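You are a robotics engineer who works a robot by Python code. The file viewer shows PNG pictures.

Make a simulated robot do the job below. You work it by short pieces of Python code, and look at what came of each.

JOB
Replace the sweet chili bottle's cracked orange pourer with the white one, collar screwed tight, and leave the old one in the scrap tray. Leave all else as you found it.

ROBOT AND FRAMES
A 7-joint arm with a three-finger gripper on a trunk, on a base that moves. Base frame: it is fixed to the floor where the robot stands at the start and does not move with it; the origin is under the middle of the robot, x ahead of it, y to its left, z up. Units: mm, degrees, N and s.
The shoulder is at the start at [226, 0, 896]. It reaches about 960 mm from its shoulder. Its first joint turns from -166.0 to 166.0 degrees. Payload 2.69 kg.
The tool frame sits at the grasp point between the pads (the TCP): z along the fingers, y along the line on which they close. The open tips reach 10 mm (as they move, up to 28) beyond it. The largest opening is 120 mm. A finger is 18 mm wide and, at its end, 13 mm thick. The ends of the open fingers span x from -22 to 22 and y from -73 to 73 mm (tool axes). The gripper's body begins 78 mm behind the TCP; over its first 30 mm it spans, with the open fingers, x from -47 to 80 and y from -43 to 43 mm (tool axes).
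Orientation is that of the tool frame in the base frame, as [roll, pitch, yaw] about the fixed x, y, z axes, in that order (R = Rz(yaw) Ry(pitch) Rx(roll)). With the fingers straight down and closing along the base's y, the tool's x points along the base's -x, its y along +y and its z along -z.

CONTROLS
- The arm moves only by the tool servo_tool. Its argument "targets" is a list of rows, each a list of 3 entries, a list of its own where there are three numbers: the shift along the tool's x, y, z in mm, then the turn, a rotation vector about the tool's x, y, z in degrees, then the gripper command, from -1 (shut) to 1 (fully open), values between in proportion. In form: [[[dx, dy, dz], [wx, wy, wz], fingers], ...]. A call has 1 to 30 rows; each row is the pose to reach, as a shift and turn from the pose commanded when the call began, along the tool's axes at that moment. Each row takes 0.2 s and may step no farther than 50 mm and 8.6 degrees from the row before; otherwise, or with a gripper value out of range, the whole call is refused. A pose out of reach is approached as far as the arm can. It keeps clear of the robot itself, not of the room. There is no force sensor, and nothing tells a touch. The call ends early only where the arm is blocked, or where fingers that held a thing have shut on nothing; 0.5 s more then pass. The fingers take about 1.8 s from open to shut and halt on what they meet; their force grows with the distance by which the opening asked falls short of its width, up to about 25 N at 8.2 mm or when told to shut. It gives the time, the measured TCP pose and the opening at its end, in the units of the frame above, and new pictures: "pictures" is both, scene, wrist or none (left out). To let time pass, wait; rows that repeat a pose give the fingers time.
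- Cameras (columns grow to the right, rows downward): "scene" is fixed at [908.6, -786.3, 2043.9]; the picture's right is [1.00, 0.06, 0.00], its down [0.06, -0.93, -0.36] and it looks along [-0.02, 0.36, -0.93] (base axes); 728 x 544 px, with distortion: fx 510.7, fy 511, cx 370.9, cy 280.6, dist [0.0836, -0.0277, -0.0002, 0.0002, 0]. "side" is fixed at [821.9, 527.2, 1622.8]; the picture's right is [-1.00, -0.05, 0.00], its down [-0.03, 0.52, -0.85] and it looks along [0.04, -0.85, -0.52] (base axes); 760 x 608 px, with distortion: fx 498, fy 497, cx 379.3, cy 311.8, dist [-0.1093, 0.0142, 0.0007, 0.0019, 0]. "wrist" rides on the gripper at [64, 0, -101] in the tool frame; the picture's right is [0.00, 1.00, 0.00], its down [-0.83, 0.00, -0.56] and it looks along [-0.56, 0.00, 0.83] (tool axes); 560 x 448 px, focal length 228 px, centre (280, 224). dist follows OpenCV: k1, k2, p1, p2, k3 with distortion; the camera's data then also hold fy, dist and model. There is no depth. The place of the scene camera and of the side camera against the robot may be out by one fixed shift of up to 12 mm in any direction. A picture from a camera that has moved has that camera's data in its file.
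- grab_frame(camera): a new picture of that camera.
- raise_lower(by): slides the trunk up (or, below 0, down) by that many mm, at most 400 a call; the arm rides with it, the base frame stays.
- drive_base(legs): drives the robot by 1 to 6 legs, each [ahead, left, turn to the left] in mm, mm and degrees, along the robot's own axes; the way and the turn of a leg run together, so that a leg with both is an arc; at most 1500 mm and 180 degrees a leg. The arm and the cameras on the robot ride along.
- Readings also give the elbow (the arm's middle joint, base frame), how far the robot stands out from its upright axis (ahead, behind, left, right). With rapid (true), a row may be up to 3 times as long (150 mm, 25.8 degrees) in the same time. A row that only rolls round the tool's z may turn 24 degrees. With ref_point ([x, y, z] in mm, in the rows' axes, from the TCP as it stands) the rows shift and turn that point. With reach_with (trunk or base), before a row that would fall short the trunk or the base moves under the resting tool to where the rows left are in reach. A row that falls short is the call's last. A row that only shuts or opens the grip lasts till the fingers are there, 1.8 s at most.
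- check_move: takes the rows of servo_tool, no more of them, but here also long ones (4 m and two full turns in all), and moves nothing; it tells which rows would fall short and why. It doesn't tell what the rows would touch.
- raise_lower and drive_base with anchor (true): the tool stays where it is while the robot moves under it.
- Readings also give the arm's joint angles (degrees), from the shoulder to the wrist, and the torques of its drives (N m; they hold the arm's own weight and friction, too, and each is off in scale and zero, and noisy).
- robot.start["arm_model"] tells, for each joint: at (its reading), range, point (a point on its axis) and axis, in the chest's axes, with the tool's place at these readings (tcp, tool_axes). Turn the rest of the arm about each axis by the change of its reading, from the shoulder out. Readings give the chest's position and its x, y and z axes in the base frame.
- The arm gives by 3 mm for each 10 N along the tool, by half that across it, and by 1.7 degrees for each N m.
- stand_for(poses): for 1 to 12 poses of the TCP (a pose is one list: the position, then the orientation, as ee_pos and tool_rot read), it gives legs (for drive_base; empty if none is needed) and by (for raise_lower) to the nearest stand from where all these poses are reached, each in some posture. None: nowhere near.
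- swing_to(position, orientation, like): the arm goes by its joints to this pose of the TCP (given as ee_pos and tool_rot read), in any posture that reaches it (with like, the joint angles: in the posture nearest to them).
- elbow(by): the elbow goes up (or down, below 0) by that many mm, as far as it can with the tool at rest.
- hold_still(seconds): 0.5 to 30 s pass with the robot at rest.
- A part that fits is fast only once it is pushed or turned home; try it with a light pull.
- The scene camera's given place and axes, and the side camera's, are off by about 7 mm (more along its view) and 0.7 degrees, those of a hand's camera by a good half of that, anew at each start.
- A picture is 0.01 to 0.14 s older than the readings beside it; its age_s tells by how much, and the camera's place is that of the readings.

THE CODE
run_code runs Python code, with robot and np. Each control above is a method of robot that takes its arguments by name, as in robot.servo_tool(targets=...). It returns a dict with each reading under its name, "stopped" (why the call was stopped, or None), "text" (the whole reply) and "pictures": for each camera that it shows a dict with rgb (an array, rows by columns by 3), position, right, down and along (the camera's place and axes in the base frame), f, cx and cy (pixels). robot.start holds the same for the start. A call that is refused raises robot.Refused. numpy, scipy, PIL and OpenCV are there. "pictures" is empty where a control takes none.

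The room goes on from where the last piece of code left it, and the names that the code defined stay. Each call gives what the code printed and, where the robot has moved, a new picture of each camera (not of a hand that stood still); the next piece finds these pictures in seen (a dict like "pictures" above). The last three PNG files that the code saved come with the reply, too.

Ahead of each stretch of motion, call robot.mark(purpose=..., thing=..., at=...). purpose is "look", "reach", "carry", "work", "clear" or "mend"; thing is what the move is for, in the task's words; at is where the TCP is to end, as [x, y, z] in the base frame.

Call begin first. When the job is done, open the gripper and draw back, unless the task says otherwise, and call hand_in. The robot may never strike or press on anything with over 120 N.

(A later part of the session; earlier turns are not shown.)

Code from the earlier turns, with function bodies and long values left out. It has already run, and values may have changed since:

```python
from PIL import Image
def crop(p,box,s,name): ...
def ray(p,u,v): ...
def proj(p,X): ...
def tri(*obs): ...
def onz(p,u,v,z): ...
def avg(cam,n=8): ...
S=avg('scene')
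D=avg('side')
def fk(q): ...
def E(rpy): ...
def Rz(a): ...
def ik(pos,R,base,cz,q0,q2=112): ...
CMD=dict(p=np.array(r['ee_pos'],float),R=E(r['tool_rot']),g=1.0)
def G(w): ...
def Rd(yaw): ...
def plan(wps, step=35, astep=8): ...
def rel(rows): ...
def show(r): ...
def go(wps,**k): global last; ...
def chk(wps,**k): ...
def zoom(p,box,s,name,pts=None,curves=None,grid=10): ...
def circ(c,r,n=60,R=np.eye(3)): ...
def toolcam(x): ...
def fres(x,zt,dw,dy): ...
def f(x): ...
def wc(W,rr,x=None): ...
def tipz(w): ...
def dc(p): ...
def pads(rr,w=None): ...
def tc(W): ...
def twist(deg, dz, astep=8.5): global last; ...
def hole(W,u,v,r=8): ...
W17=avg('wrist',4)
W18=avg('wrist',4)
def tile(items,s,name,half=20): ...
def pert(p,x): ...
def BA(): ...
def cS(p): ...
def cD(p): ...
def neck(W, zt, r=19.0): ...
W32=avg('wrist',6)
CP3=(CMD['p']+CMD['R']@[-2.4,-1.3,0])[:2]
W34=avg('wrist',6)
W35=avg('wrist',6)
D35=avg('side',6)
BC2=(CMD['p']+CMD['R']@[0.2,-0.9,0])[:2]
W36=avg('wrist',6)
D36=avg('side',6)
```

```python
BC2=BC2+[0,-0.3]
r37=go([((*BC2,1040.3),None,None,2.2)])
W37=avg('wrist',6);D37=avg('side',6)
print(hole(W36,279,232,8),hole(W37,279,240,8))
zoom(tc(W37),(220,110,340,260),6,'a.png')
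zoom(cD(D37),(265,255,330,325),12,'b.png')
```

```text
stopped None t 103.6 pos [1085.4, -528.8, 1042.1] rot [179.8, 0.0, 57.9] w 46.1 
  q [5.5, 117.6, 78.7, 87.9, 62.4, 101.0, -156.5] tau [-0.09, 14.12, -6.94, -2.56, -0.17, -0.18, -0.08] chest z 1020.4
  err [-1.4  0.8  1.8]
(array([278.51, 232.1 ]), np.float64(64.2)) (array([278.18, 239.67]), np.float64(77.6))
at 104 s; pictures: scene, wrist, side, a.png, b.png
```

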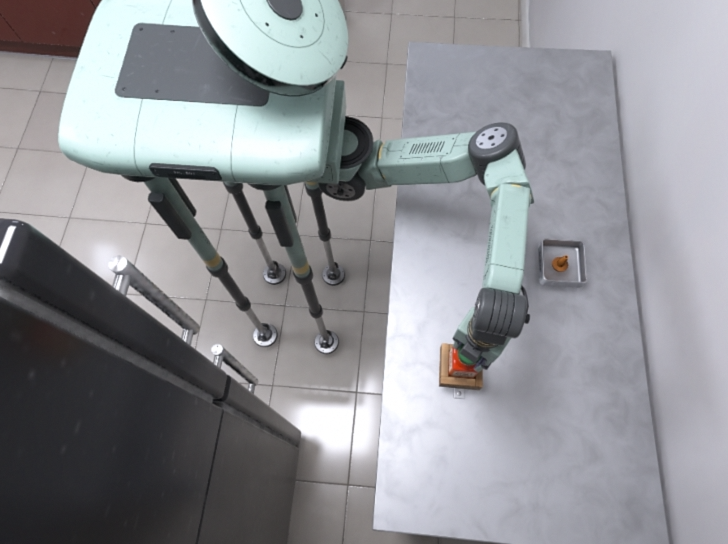

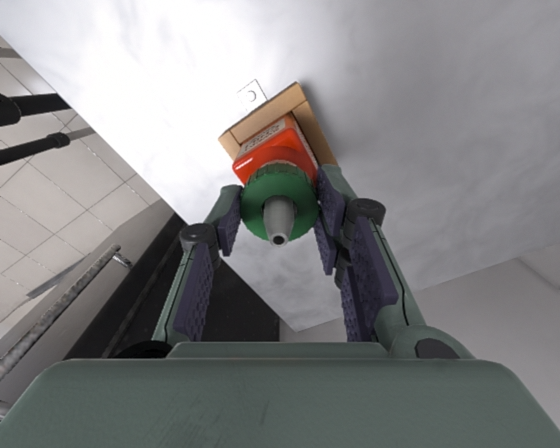

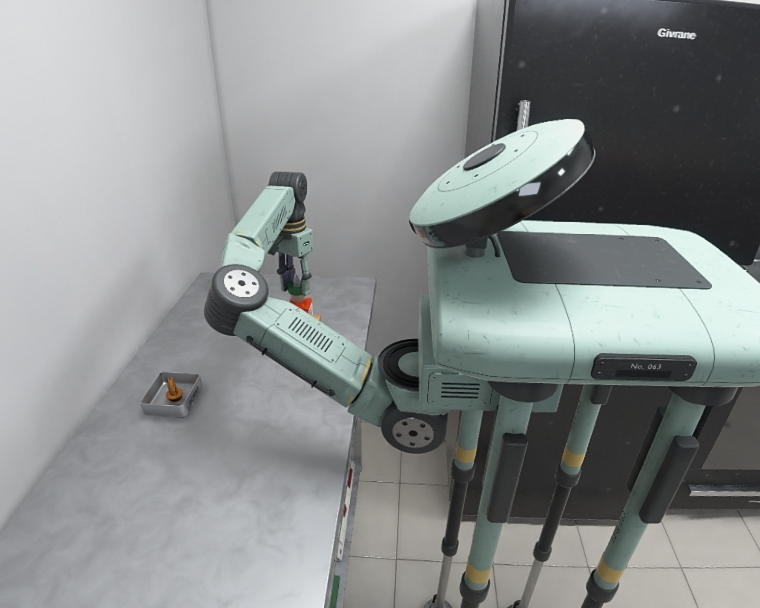

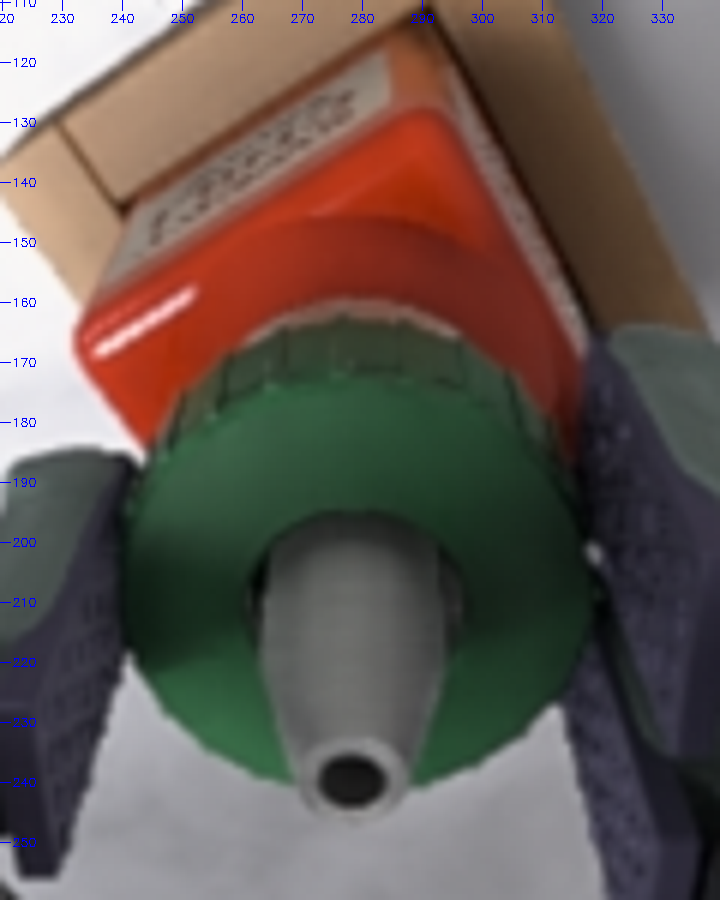

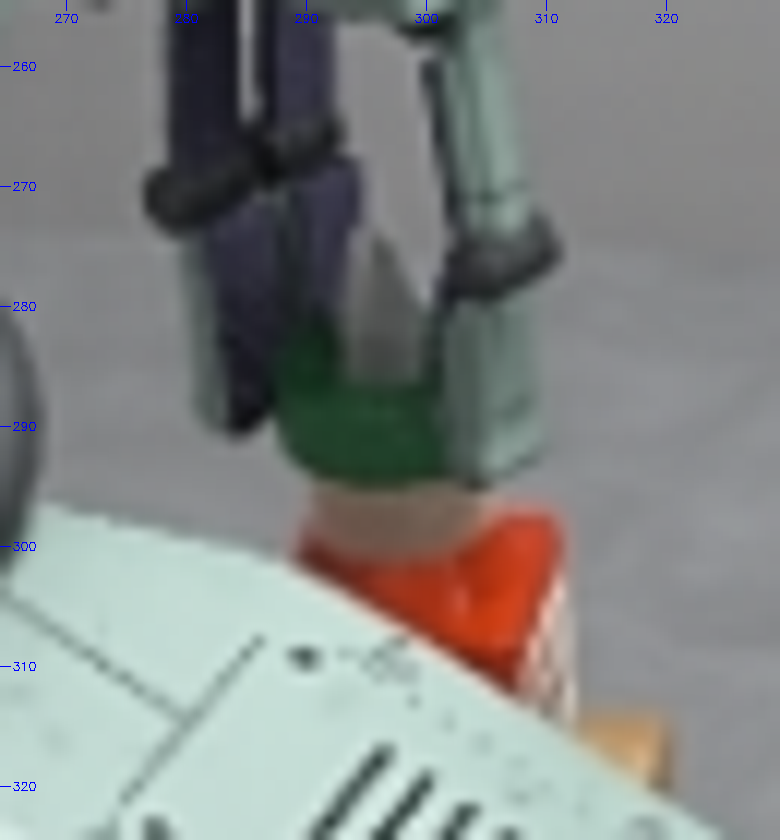

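```python
robot.mark(purpose='work',thing='collar (screw tight)',at=[1086,-529,1034])
twist(-159,-1.2)
W38=avg('wrist',4);print(hole(W38,279,241,8))
r39=twist(-159,-1.2)
W39=avg('wrist',4);print(hole(W39,279,243,8));D39=avg('side',6)
zoom(tc(W39),(220,110,340,270),6,'a.png')
zoom(cD(D39),(265,255,330,325),12,'b.png')
```

```text
stopped None t 107.8 pos [1084.3, -528.8, 1041.5] rot [179.9, -0.1, -100.8] w 46.1 
  q [8.0, 109.1, 70.8, 87.8, 70.3, 108.7, -1.3] tau [-1.51, 15.89, -7.32, -2.75, 0.11, 0.52, -0.07] chest z 1020.3
  err [-2.5  0.8  2.4]
(array([278.74, 243.03]), np.float64(72.6))
stopped None t 111.9 pos [1085.2, -527.3, 1040.2] rot [-179.9, 0.0, 100.3] w 46.1 
  q [8.0, 108.5, 70.4, 88.2, 70.9, 109.1, 157.3] tau [0.41, 15.42, -7.97, -2.64, 0.22, -0.41, 0.03] chest z 1020.5
  err [-1.6  2.3  2.3]
(array([278.95, 243.37]), np.float64(81.1))
at 112 s; pictures: scene, wrist, side, a.png, b.png
```

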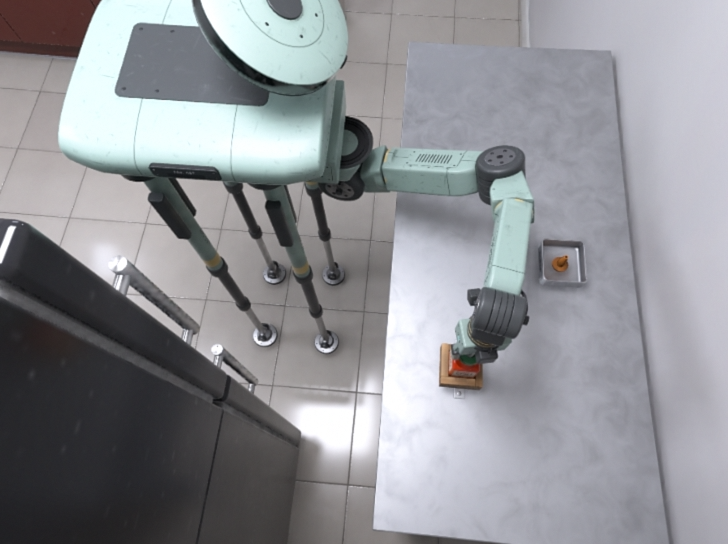

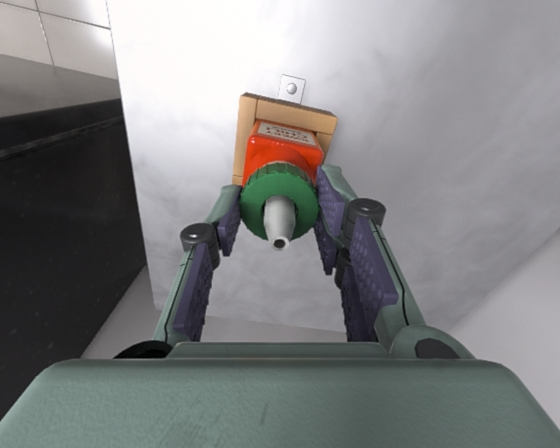

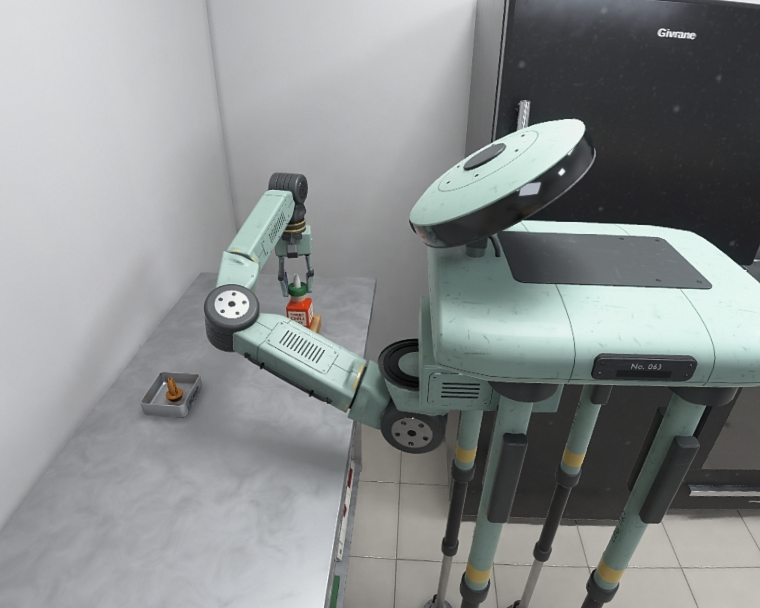

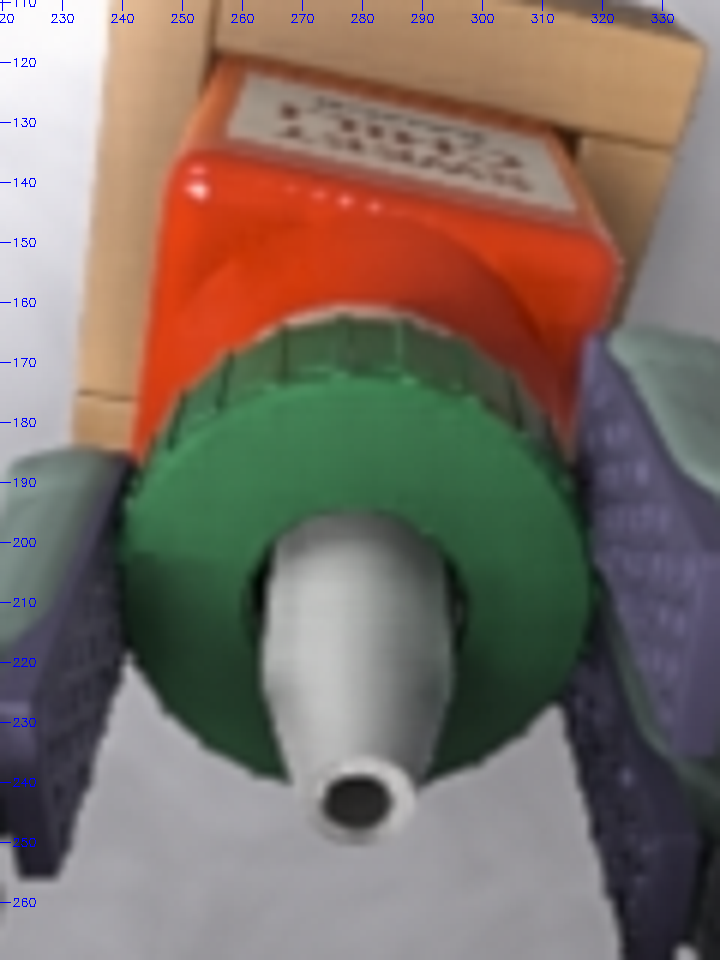

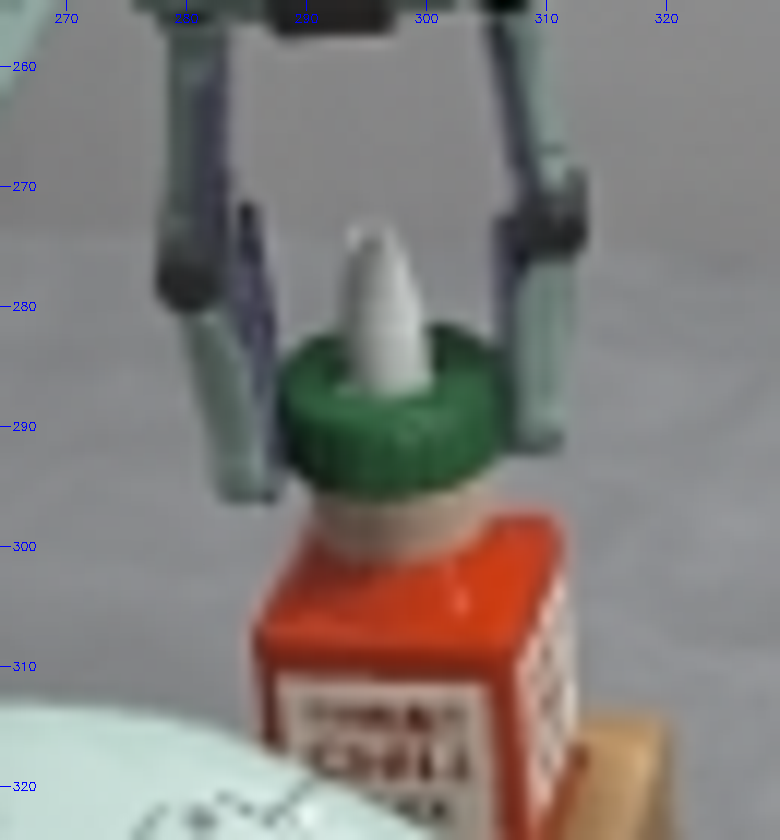

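```python
go([((1087.3,-529.6,CMD['p'][2]),None,G(62))])
twist(318,0,23)
go([(None,None,-1.0)])
W40=avg('wrist',4);print(hole(W40,279,245,8))
r41=twist(-318,-2.6)
W41=avg('wrist',4);print(hole(W41,279,249,8))
zoom(tc(W41),(220,110,340,270),6,'a.png')
if abs(r41['joint torques'][6])<0.2 and not r41['stopped']:
    go([(None,None,G(62))])
    twist(318,0,23)
    go([(None,None,-1.0)])
    W42=avg('wrist',4);print(hole(W42,279,249,8))
    r43=twist(-238,-1.9)
    W43=avg('wrist',4);print(hole(W43,279,252,8))
    zoom(tc(W42),(220,110,340,270),6,'b.png')
    zoom(tc(W43),(220,110,340,270),6,'c.png')
```

```text
stopped None t 112.7 pos [1086.3, -527.7, 1037.0] rot [-179.9, 0.0, 100.2] w 61.9 
  q [8.1, 108.4, 70.5, 88.1, 71.1, 109.0, 157.4] tau [-0.5, 17.65, -9.36, -2.43, -0.01, -0.03, -0.04] chest z 1020.4
  err [-1.   1.9 -0.9]
stopped None t 114.7 pos [1086.3, -529.7, 1039.5] rot [-180.0, 0.1, -100.6] w 61.9 
  q [5.8, 116.8, 78.6, 88.0, 63.1, 101.1, 1.7] tau [-1.03, 16.87, -9.29, -3.75, -0.14, -0.12, -0.06] chest z 1020.8
stopped None t 116.5 pos [1086.2, -529.0, 1037.7] rot [179.8, -0.1, 58.5] w 61.9 
  q [5.3, 117.9, 79.7, 88.3, 62.1, 100.0, -156.9] tau [-0.63, 16.79, -8.7, -4.3, -0.1, -0.04, -0.01] chest z 1020.8
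  err [-1.1  0.6 -0.2]
stopped None t 117.6 pos [1085.4, -527.2, 1038.1] rot [179.9, -0.1, 58.1] w 45.8 
  q [5.3, 117.9, 79.6, 88.5, 62.0, 99.9, -156.6] tau [-0.66, 16.41, -9.06, -4.46, 0.13, -0.13, -0.08] chest z 1020.7
  err [-1.9  2.4  0.2]
(array([280.41, 245.05]), np.float64(84.1))
stopped None t 121.8 pos [1086.2, -527.3, 1036.9] rot [179.9, -0.3, -100.8] w 45.8 
  q [7.1, 109.9, 72.0, 88.6, 69.4, 107.0, -1.0] tau [-0.66, 16.82, -9.18, -2.58, -0.25, 0.63, -0.02] chest z 1020.0
stopped None t 125.9 pos [1086.2, -529.7, 1034.9] rot [179.6, 0.1, 100.0] w 45.8 
  q [8.6, 106.6, 68.9, 88.8, 73.2, 110.5, 156.7] tau [-0.17, 18.29, -10.75, -1.87, -0.67, 0.21, 0.0] chest z 1019.3
  err [-1.1 -0.1 -0.4]
(array([281.72, 249.53]), np.float64(85.7))
stopped None t 126.6 pos [1085.2, -528.5, 1036.6] rot [-179.9, 0.3, 100.0] w 62.1 
  q [8.7, 106.5, 68.7, 88.4, 72.9, 110.6, 157.0] tau [-0.31, 17.17, -9.12, -2.62, -0.1, 0.05, -0.04] chest z 1019.4
  err [-2.1  1.1  1.3]
stopped None t 128.5 pos [1085.8, -528.3, 1036.2] rot [-179.8, -0.2, -100.8] w 62.1 
  q [5.5, 115.4, 77.3, 88.9, 64.4, 101.7, 1.1] tau [-0.61, 16.77, -9.14, -3.8, -0.12, -0.06, 0.0] chest z 1020.7
stopped None t 130.4 pos [1085.1, -527.8, 1037.5] rot [180.0, -0.1, 58.2] w 62.1 
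  q [5.0, 119.7, 81.4, 88.4, 60.2, 98.3, -155.8] tau [-0.4, 15.8, -9.16, -4.65, -0.03, 0.02, 0.0] chest z 1019.1
  err [-2.2  1.8  2.2]
stopped None t 131.5 pos [1085.6, -528.0, 1037.6] rot [180.0, 0.0, 58.2] w 45.7 
  q [5.0, 119.7, 81.4, 88.3, 60.2, 98.3, -155.7] tau [-0.28, 16.21, -9.12, -4.16, -0.14, -0.03, -0.02] chest z 1019.1
  err [-1.7  1.6  2.3]
(array([278.59, 247.84]), np.float64(82.9))
stopped None t 134.7 pos [1085.2, -529.8, 1035.4] rot [-179.9, -0.2, -61.2] w 45.7 
  q [7.7, 108.9, 71.1, 88.7, 70.8, 108.2, -41.2] tau [-1.19, 16.85, -9.33, -1.97, -0.34, 0.52, -0.06] chest z 1018.9
stopped None t 137.9 pos [1085.3, -528.2, 1033.3] rot [-179.7, 0.1, 179.8] w 45.7 
  q [7.4, 109.3, 71.8, 88.8, 70.2, 107.3, 78.0] tau [-1.7, 15.78, -7.9, -2.79, 0.05, 1.14, 0.02] chest z 1019.5
  err [-2.   1.4 -0.1]
(array([279.01, 252.33]), np.float64(87.3))
at 138 s; pictures: scene, wrist, side, a.png, b.png, c.png
```

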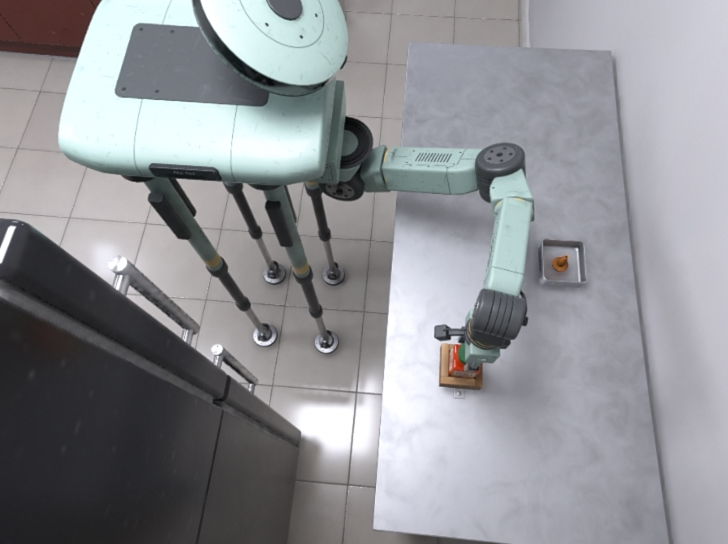

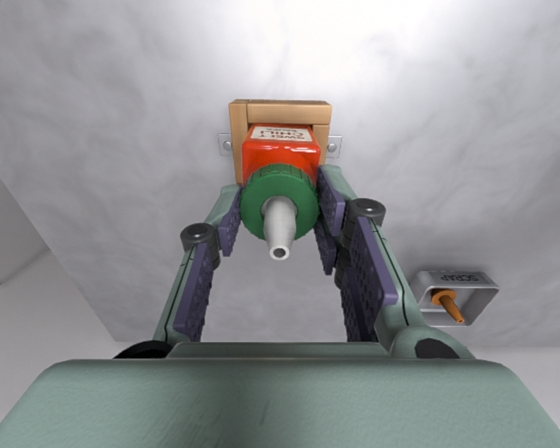

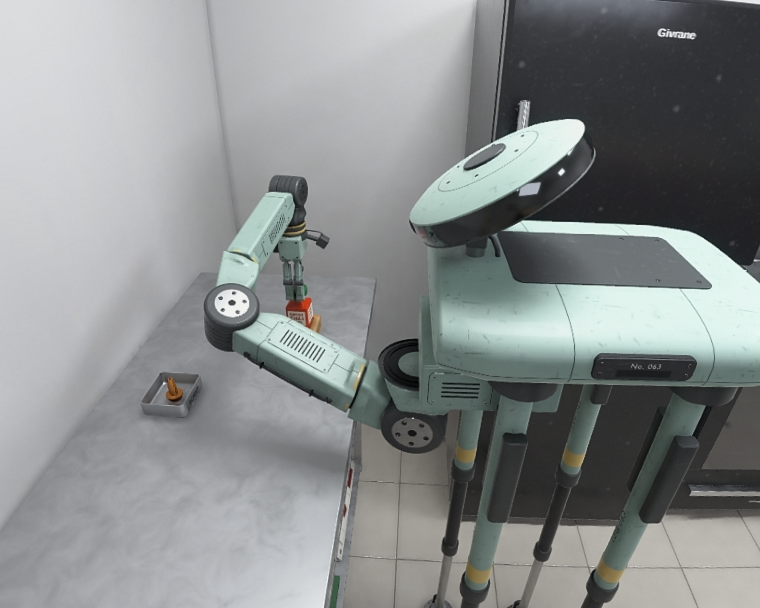

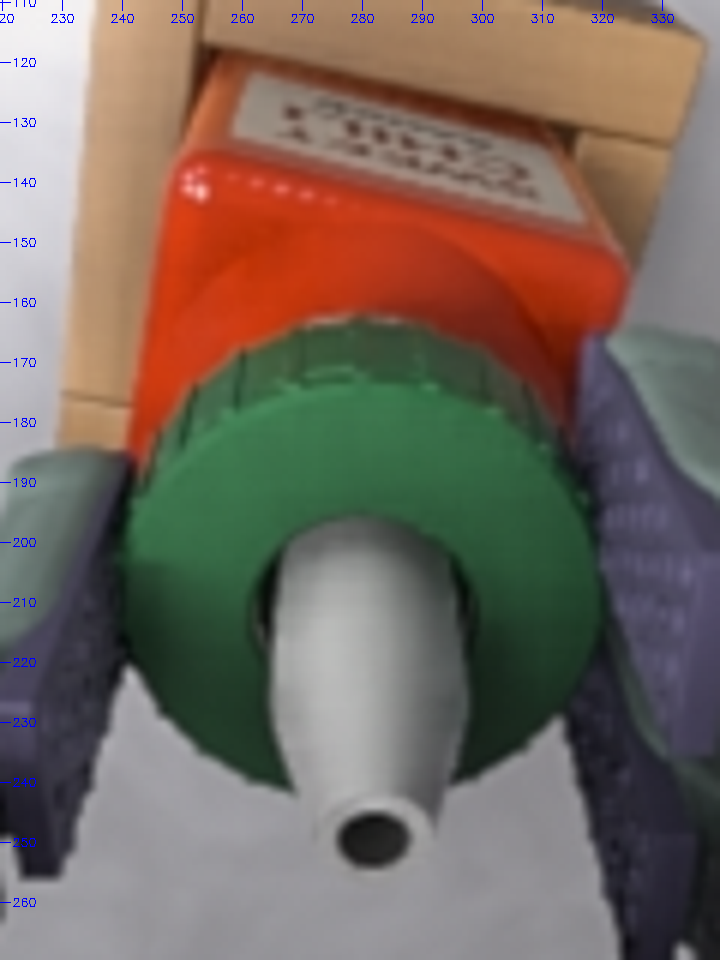

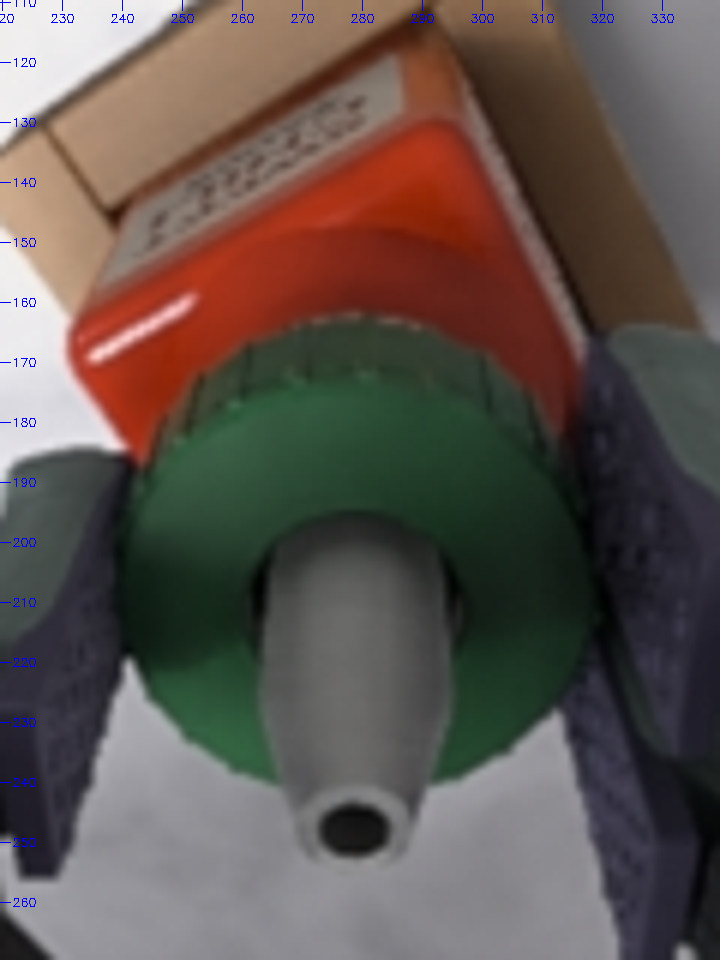

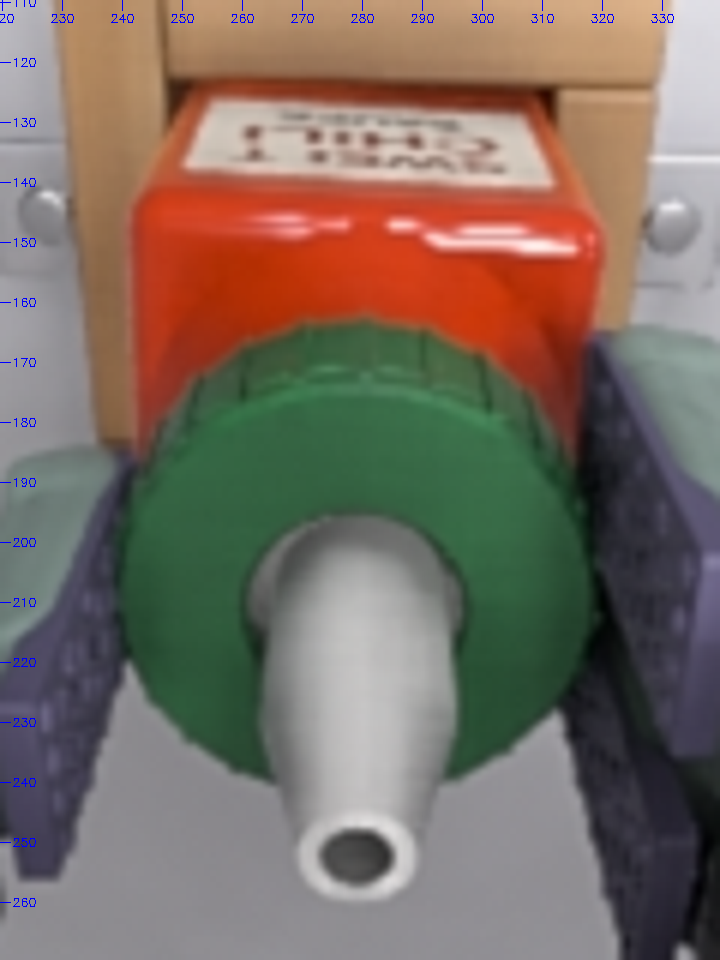

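```python
Ws=[]
for d in (-48,-38):
    rr=twist(d,-0.25,8)
    Ws.append(avg('wrist',4));print(hole(Ws[-1],279,253,8))
    if abs(rr['joint torques'][6])>0.25 or rr['stopped']: break
zoom(tc(Ws[0]),(220,110,340,270),6,'a.png')
zoom(tc(Ws[-1]),(220,110,340,270),6,'b.png')
```

```text
stopped None t 139.4 pos [1085.4, -528.0, 1032.9] rot [-179.7, 0.0, 131.9] w 45.7 
  q [8.0, 107.6, 70.3, 88.7, 71.6, 108.9, 125.5] tau [-0.27, 16.29, -8.15, -2.27, -0.06, 0.5, -0.04] chest z 1019.5
  err [-1.9  1.6 -0.2]
(array([279.3 , 251.93]), np.float64(84.6))
stopped None t 140.8 pos [1086.1, -528.4, 1032.4] rot [-179.8, -0.1, 93.7] w 45.7 
  q [8.2, 107.0, 69.8, 88.7, 72.2, 109.5, 163.4] tau [-0.28, 16.12, -8.27, -2.12, -0.26, 0.29, 0.01] chest z 1021.5
  err [-1.2  1.2 -0.5]
(array([278.92, 252.17]), np.float64(89.6))
at 141 s; pictures: scene, wrist, side, a.png, b.png
```

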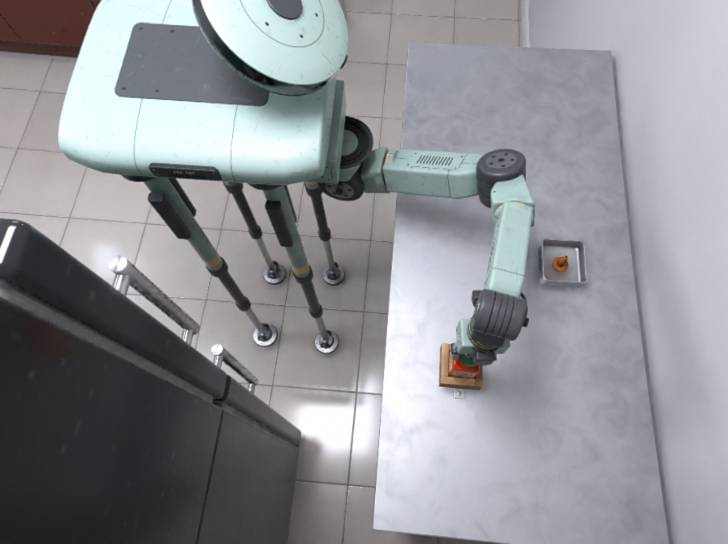

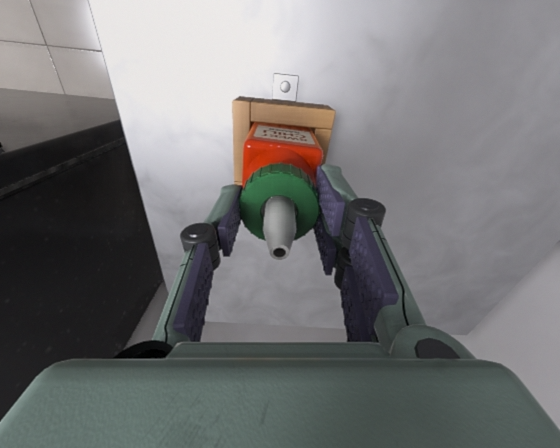

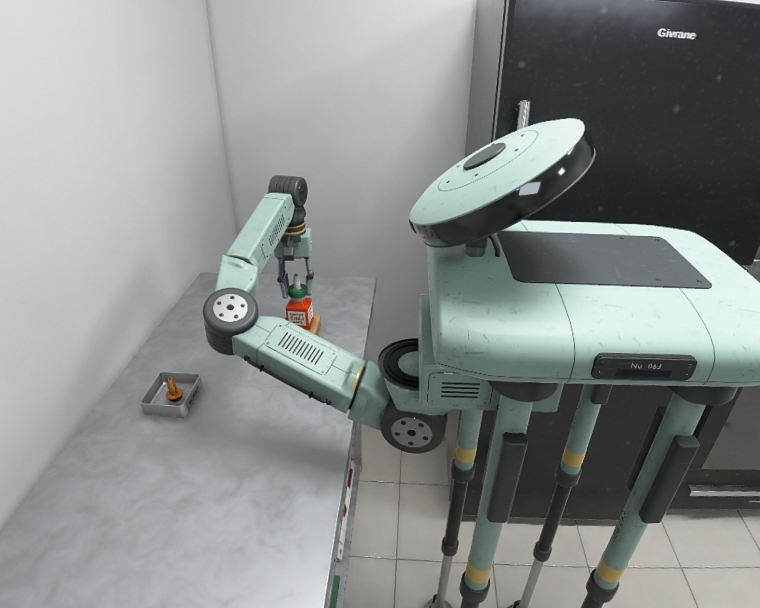

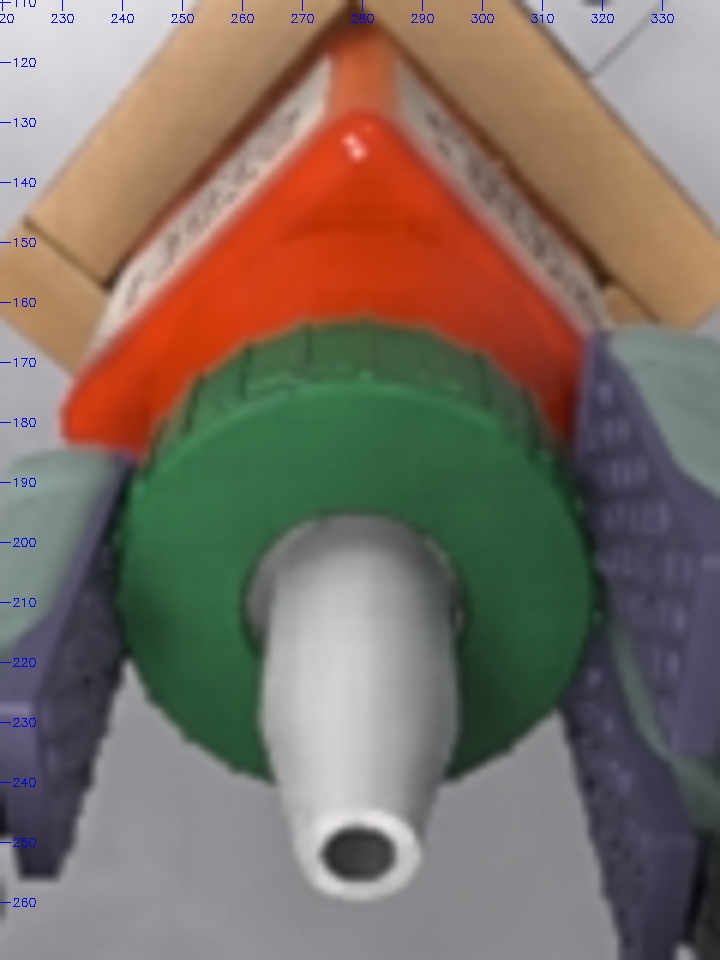

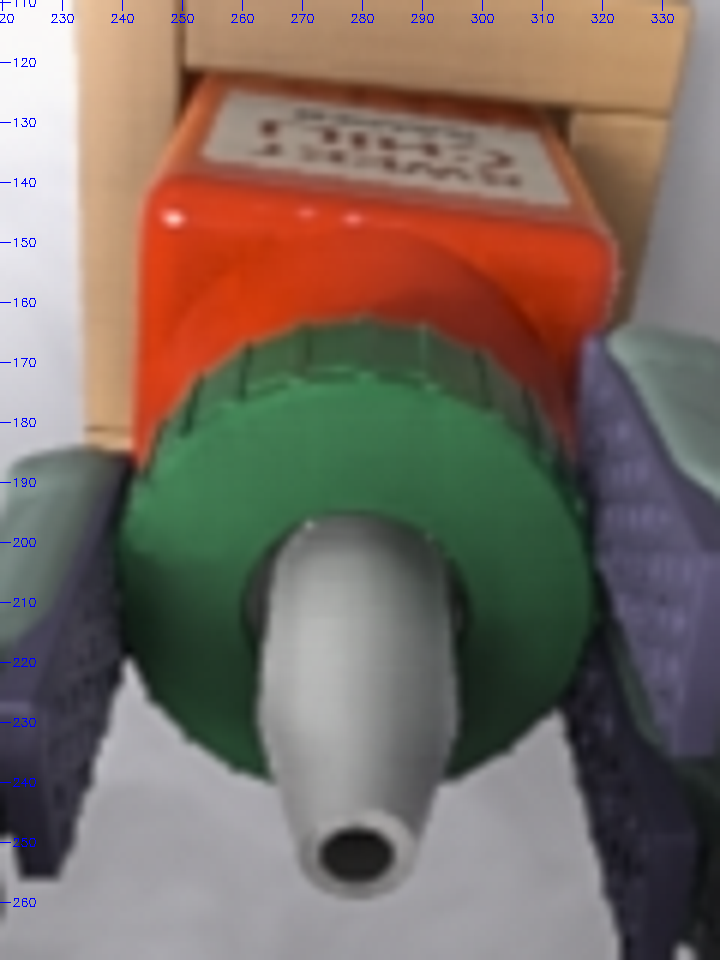

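```python
go([((1087.3,-529.6,1033.3),None,G(62))])
twist(200,0,23)
go([(None,None,-1.0)])
Ws=[avg('wrist',4)];print(hole(Ws[-1],279,253,8))
tot=0
for d in (-40,-32,-32,-32,-32):
    rr=twist(d,-0.25,8);tot+=d
    Ws.append(avg('wrist',4));print(tot,hole(Ws[-1],279,253,8))
    if abs(rr['joint torques'][6])>0.15 or rr['stopped']: break
zoom(tc(Ws[0]),(220,110,340,270),6,'a.png')
zoom(tc(Ws[-1]),(220,110,340,270),6,'b.png')
```

```text
stopped None t 141.5 pos [1084.4, -528.2, 1033.1] rot [-179.7, -0.1, 94.2] w 61.7 
  q [8.2, 107.0, 69.8, 88.9, 72.2, 109.5, 162.8] tau [-0.51, 17.98, -9.44, -2.69, -0.01, 0.01, -0.08] chest z 1021.4
  err [-2.9  1.4 -0.2]
stopped None t 143.0 pos [1084.9, -527.9, 1033.2] rot [179.8, 0.1, -154.5] w 61.7 
  q [5.4, 116.6, 78.9, 88.9, 63.1, 100.7, 55.4] tau [-0.53, 16.44, -9.39, -4.2, -0.16, 0.05, 0.0] chest z 1021.1
stopped None t 144.3 pos [1084.6, -528.3, 1033.4] rot [-179.8, 0.0, -65.8] w 61.7 
  q [5.8, 114.8, 77.2, 89.0, 64.8, 102.1, -34.2] tau [-0.3, 17.05, -9.31, -3.52, -0.02, -0.04, -0.06] chest z 1021.5
  err [-2.7  1.3  0.1]
stopped None t 145.2 pos [1085.2, -528.0, 1033.3] rot [-179.8, 0.1, -65.8] w 45.5 
  q [5.7, 114.8, 77.2, 88.9, 64.9, 102.2, -34.2] tau [0.19, 16.37, -9.16, -3.86, -0.22, -0.03, 0.0] chest z 1021.4
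  err [-2.1  1.6  0. ]
(array([278.56, 249.49]), np.float64(97.9))
stopped None t 146.7 pos [1087.3, -527.5, 1032.6] rot [-179.8, 0.1, -105.7] w 45.5 
  q [6.9, 110.8, 73.4, 88.8, 68.8, 106.0, 4.1] tau [0.57, 17.48, -9.77, -2.69, -0.65, -0.3, -0.04] chest z 1021.4
  err [ 0.   2.1 -0.5]
-40 (array([278.97, 250.59]), np.float64(90.6))
stopped None t 147.9 pos [1087.3, -527.3, 1033.9] rot [-179.6, 0.3, -137.7] w 45.5 
  q [7.0, 110.2, 72.7, 89.2, 69.6, 106.5, 35.8] tau [0.5, 17.32, -9.92, -2.3, -0.62, -0.24, -0.03] chest z 1019.8
  err [0.  2.3 1.1]
-72 (array([279.45, 251.08]), np.float64(92.3))
stopped None t 149.1 pos [1085.9, -528.8, 1033.0] rot [-179.7, -0.1, -169.9] w 45.5 
  q [7.0, 109.7, 72.4, 89.0, 69.7, 106.6, 68.1] tau [0.12, 16.13, -8.82, -2.26, -0.36, -0.17, 0.01] chest z 1020.3
  err [-1.4  0.8  0.5]
-104 (array([279.91, 250.99]), np.float64(87.5))
stopped None t 150.3 pos [1086.7, -530.1, 1032.0] rot [-179.9, -0.1, 159.0] w 45.5 
  q [7.4, 109.7, 72.5, 88.5, 69.8, 106.8, 99.2] tau [-0.17, 17.27, -9.38, -2.24, -0.59, 0.75, 0.49] chest z 1020.1
  err [-0.6 -0.5 -0.3]
-136 (array([280.54, 251.42]), np.float64(88.3))
at 150 s; pictures: scene, wrist, side, a.png, b.png
```

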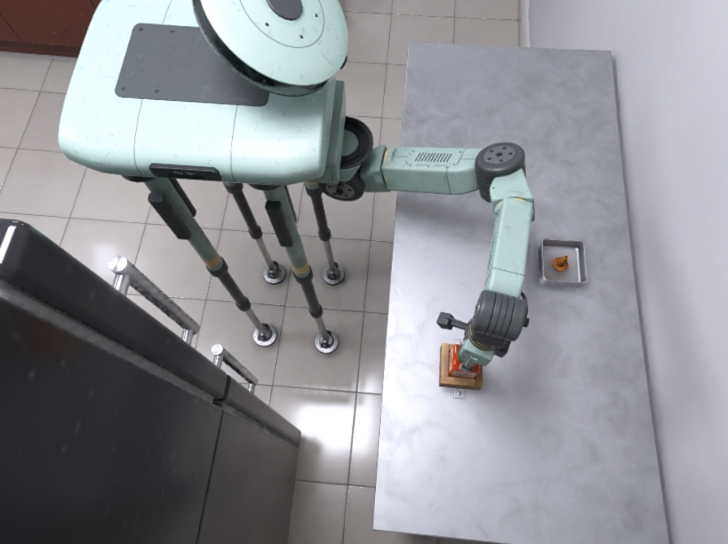

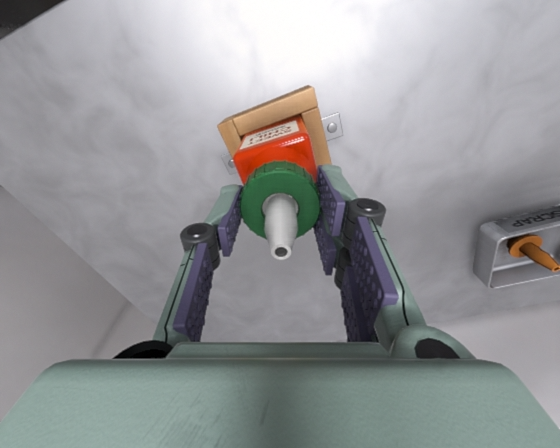

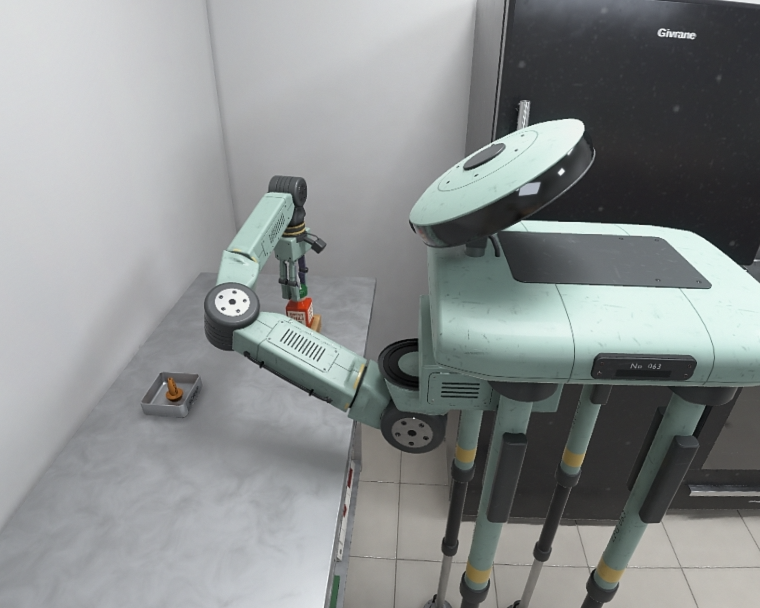

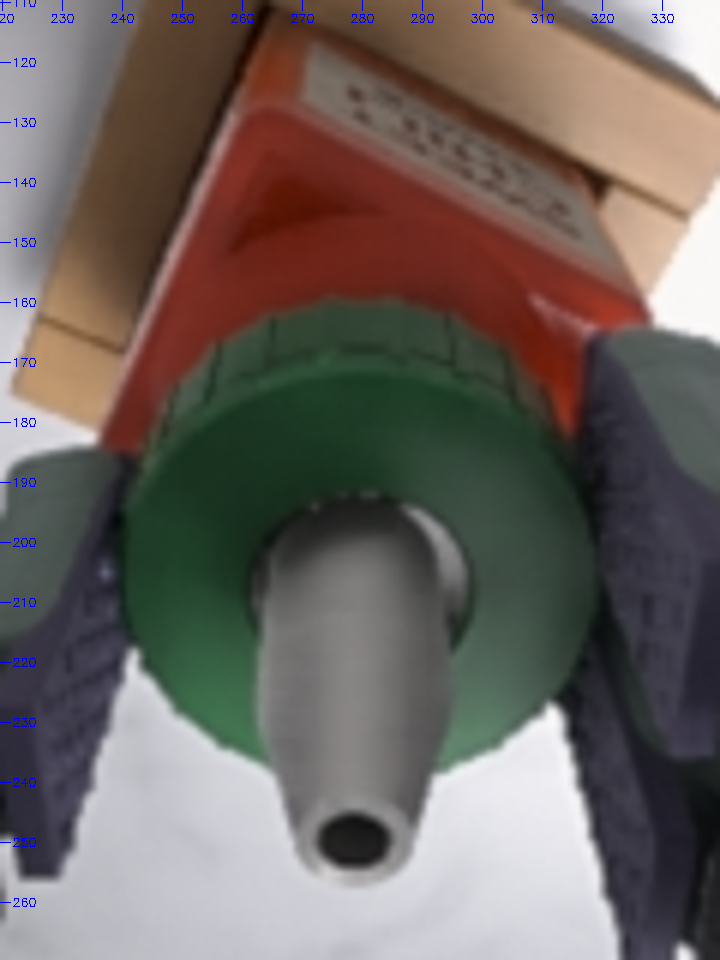

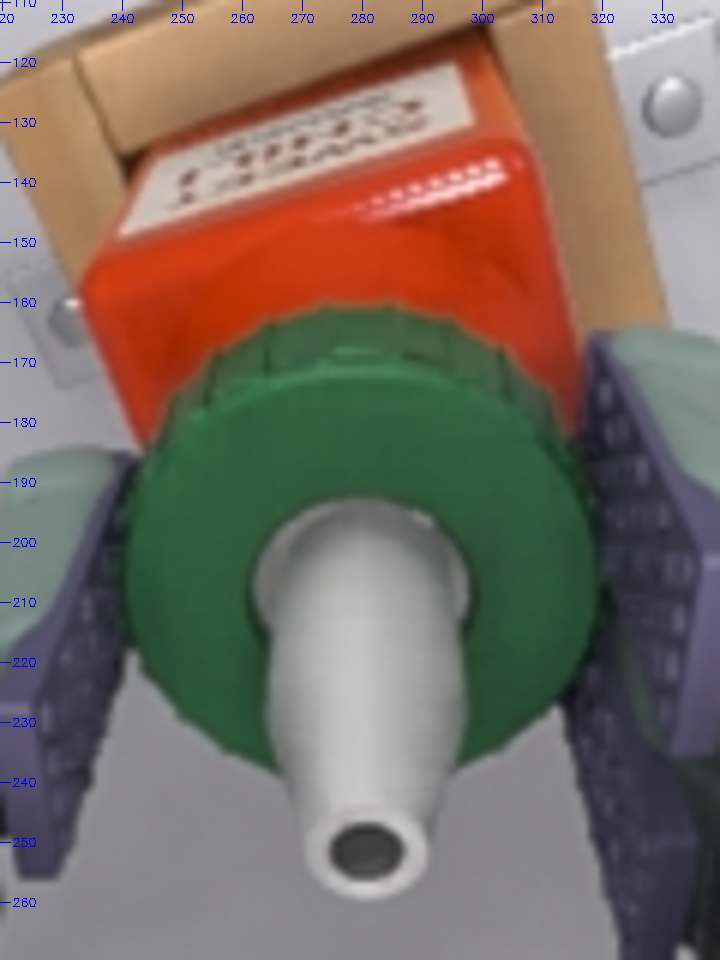

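```python
rr=twist(-10,0,3.4)
Ws.append(avg('wrist',4));print(hole(Ws[-1],279,253,8))
zoom(tc(Ws[-2]),(235,150,325,200),11,'a.png')
zoom(tc(Ws[-1]),(235,150,325,200),11,'b.png')
```

```text
stopped None t 151.2 pos [1084.5, -529.7, 1031.8] rot [-180.0, 0.0, 148.9] w 46.2 
  q [7.7, 108.8, 71.6, 88.8, 70.6, 107.7, 108.7] tau [-1.74, 17.51, -9.21, -3.0, 0.7, -0.07, 0.53] chest z 1020.1
  err [-2.8 -0.1 -0.5]
(array([280.5 , 254.54]), np.float64(89.2))
at 151 s; pictures: scene, wrist, side, a.png, b.png
```

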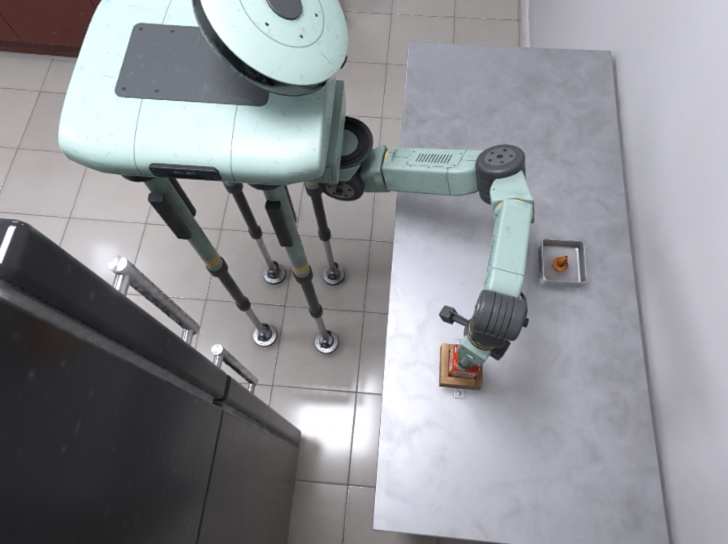

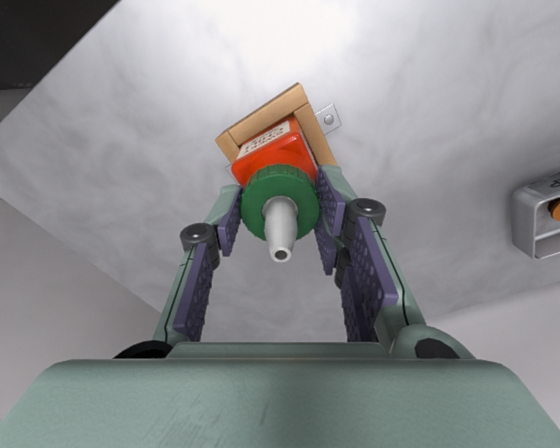

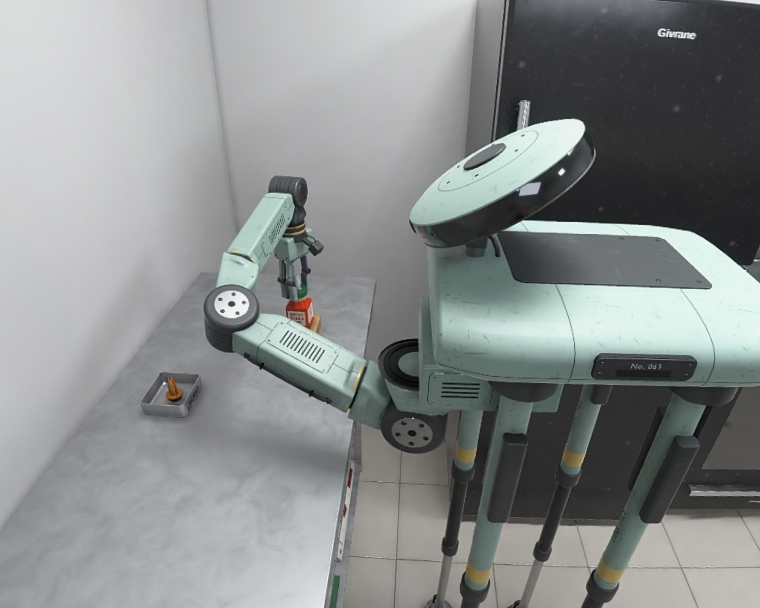

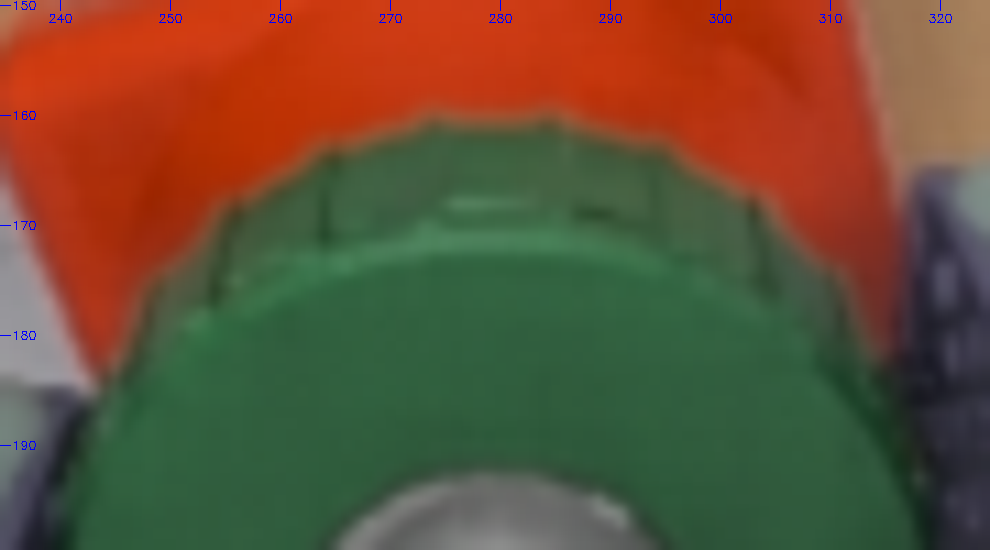

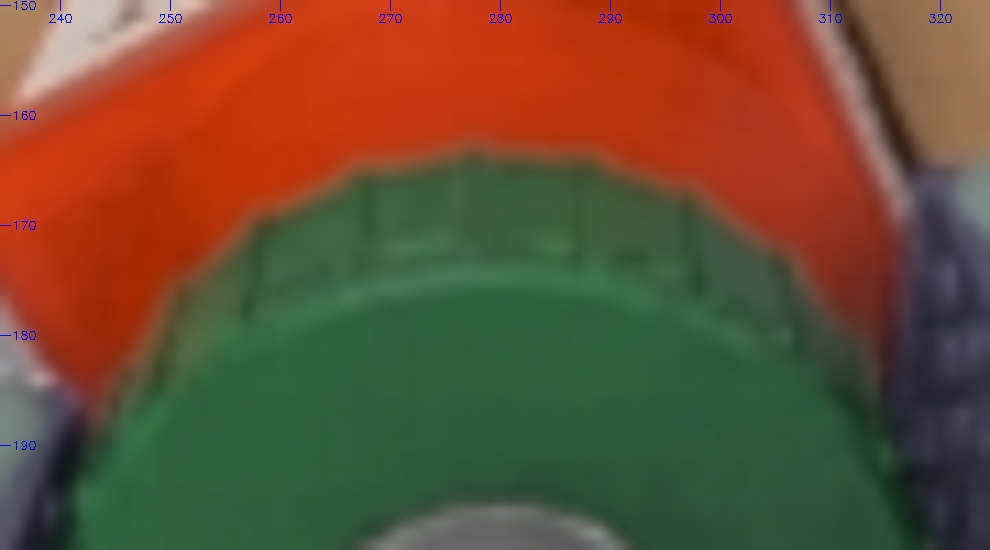

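```python
robot.mark(purpose='clear',thing='collar of the sweet chili bottle',at=[1000,-490,1135])
rf=go([(None,None,G(64)),((1087.3,-529.6,1105),None,1.0,20),((1060,-517,1130),None,None,20),((1000,-490,1135),None,None,24)])
Sf=avg('scene',6);Df=avg('side',6);Wf=avg('wrist',6)
def pair(a,b,box,s,name):
    Image.fromarray(np.hstack([np.array(Image.fromarray(p['rgb']).crop(box).resize(((box[2]-box[0])*s,(box[3]-box[1])*s),Image.BICUBIC)) for p in (a,b)])).save(name)
pair(D,Df,(272,262,328,352),10,'a.png')
pair(S,Sf,(425,225,635,410),3,'b.png')
zoom(wc(Wf,rf),(200,120,380,300),5,'c.png')
```

```text
stopped None t 154.2 pos [998.6, -489.6, 1131.7] rot [-179.8, 0.1, 148.0] w 119.7 
  q [7.2, 117.9, 61.2, 92.3, 58.0, 113.8, 98.5] tau [-0.05, 13.92, -7.69, -4.4, -0.13, 0.11, 0.01] chest z 1020.1
  err [-1.4  0.4 -3.3]
at 154 s; pictures: scene, wrist, side, a.png, b.png, c.png
```

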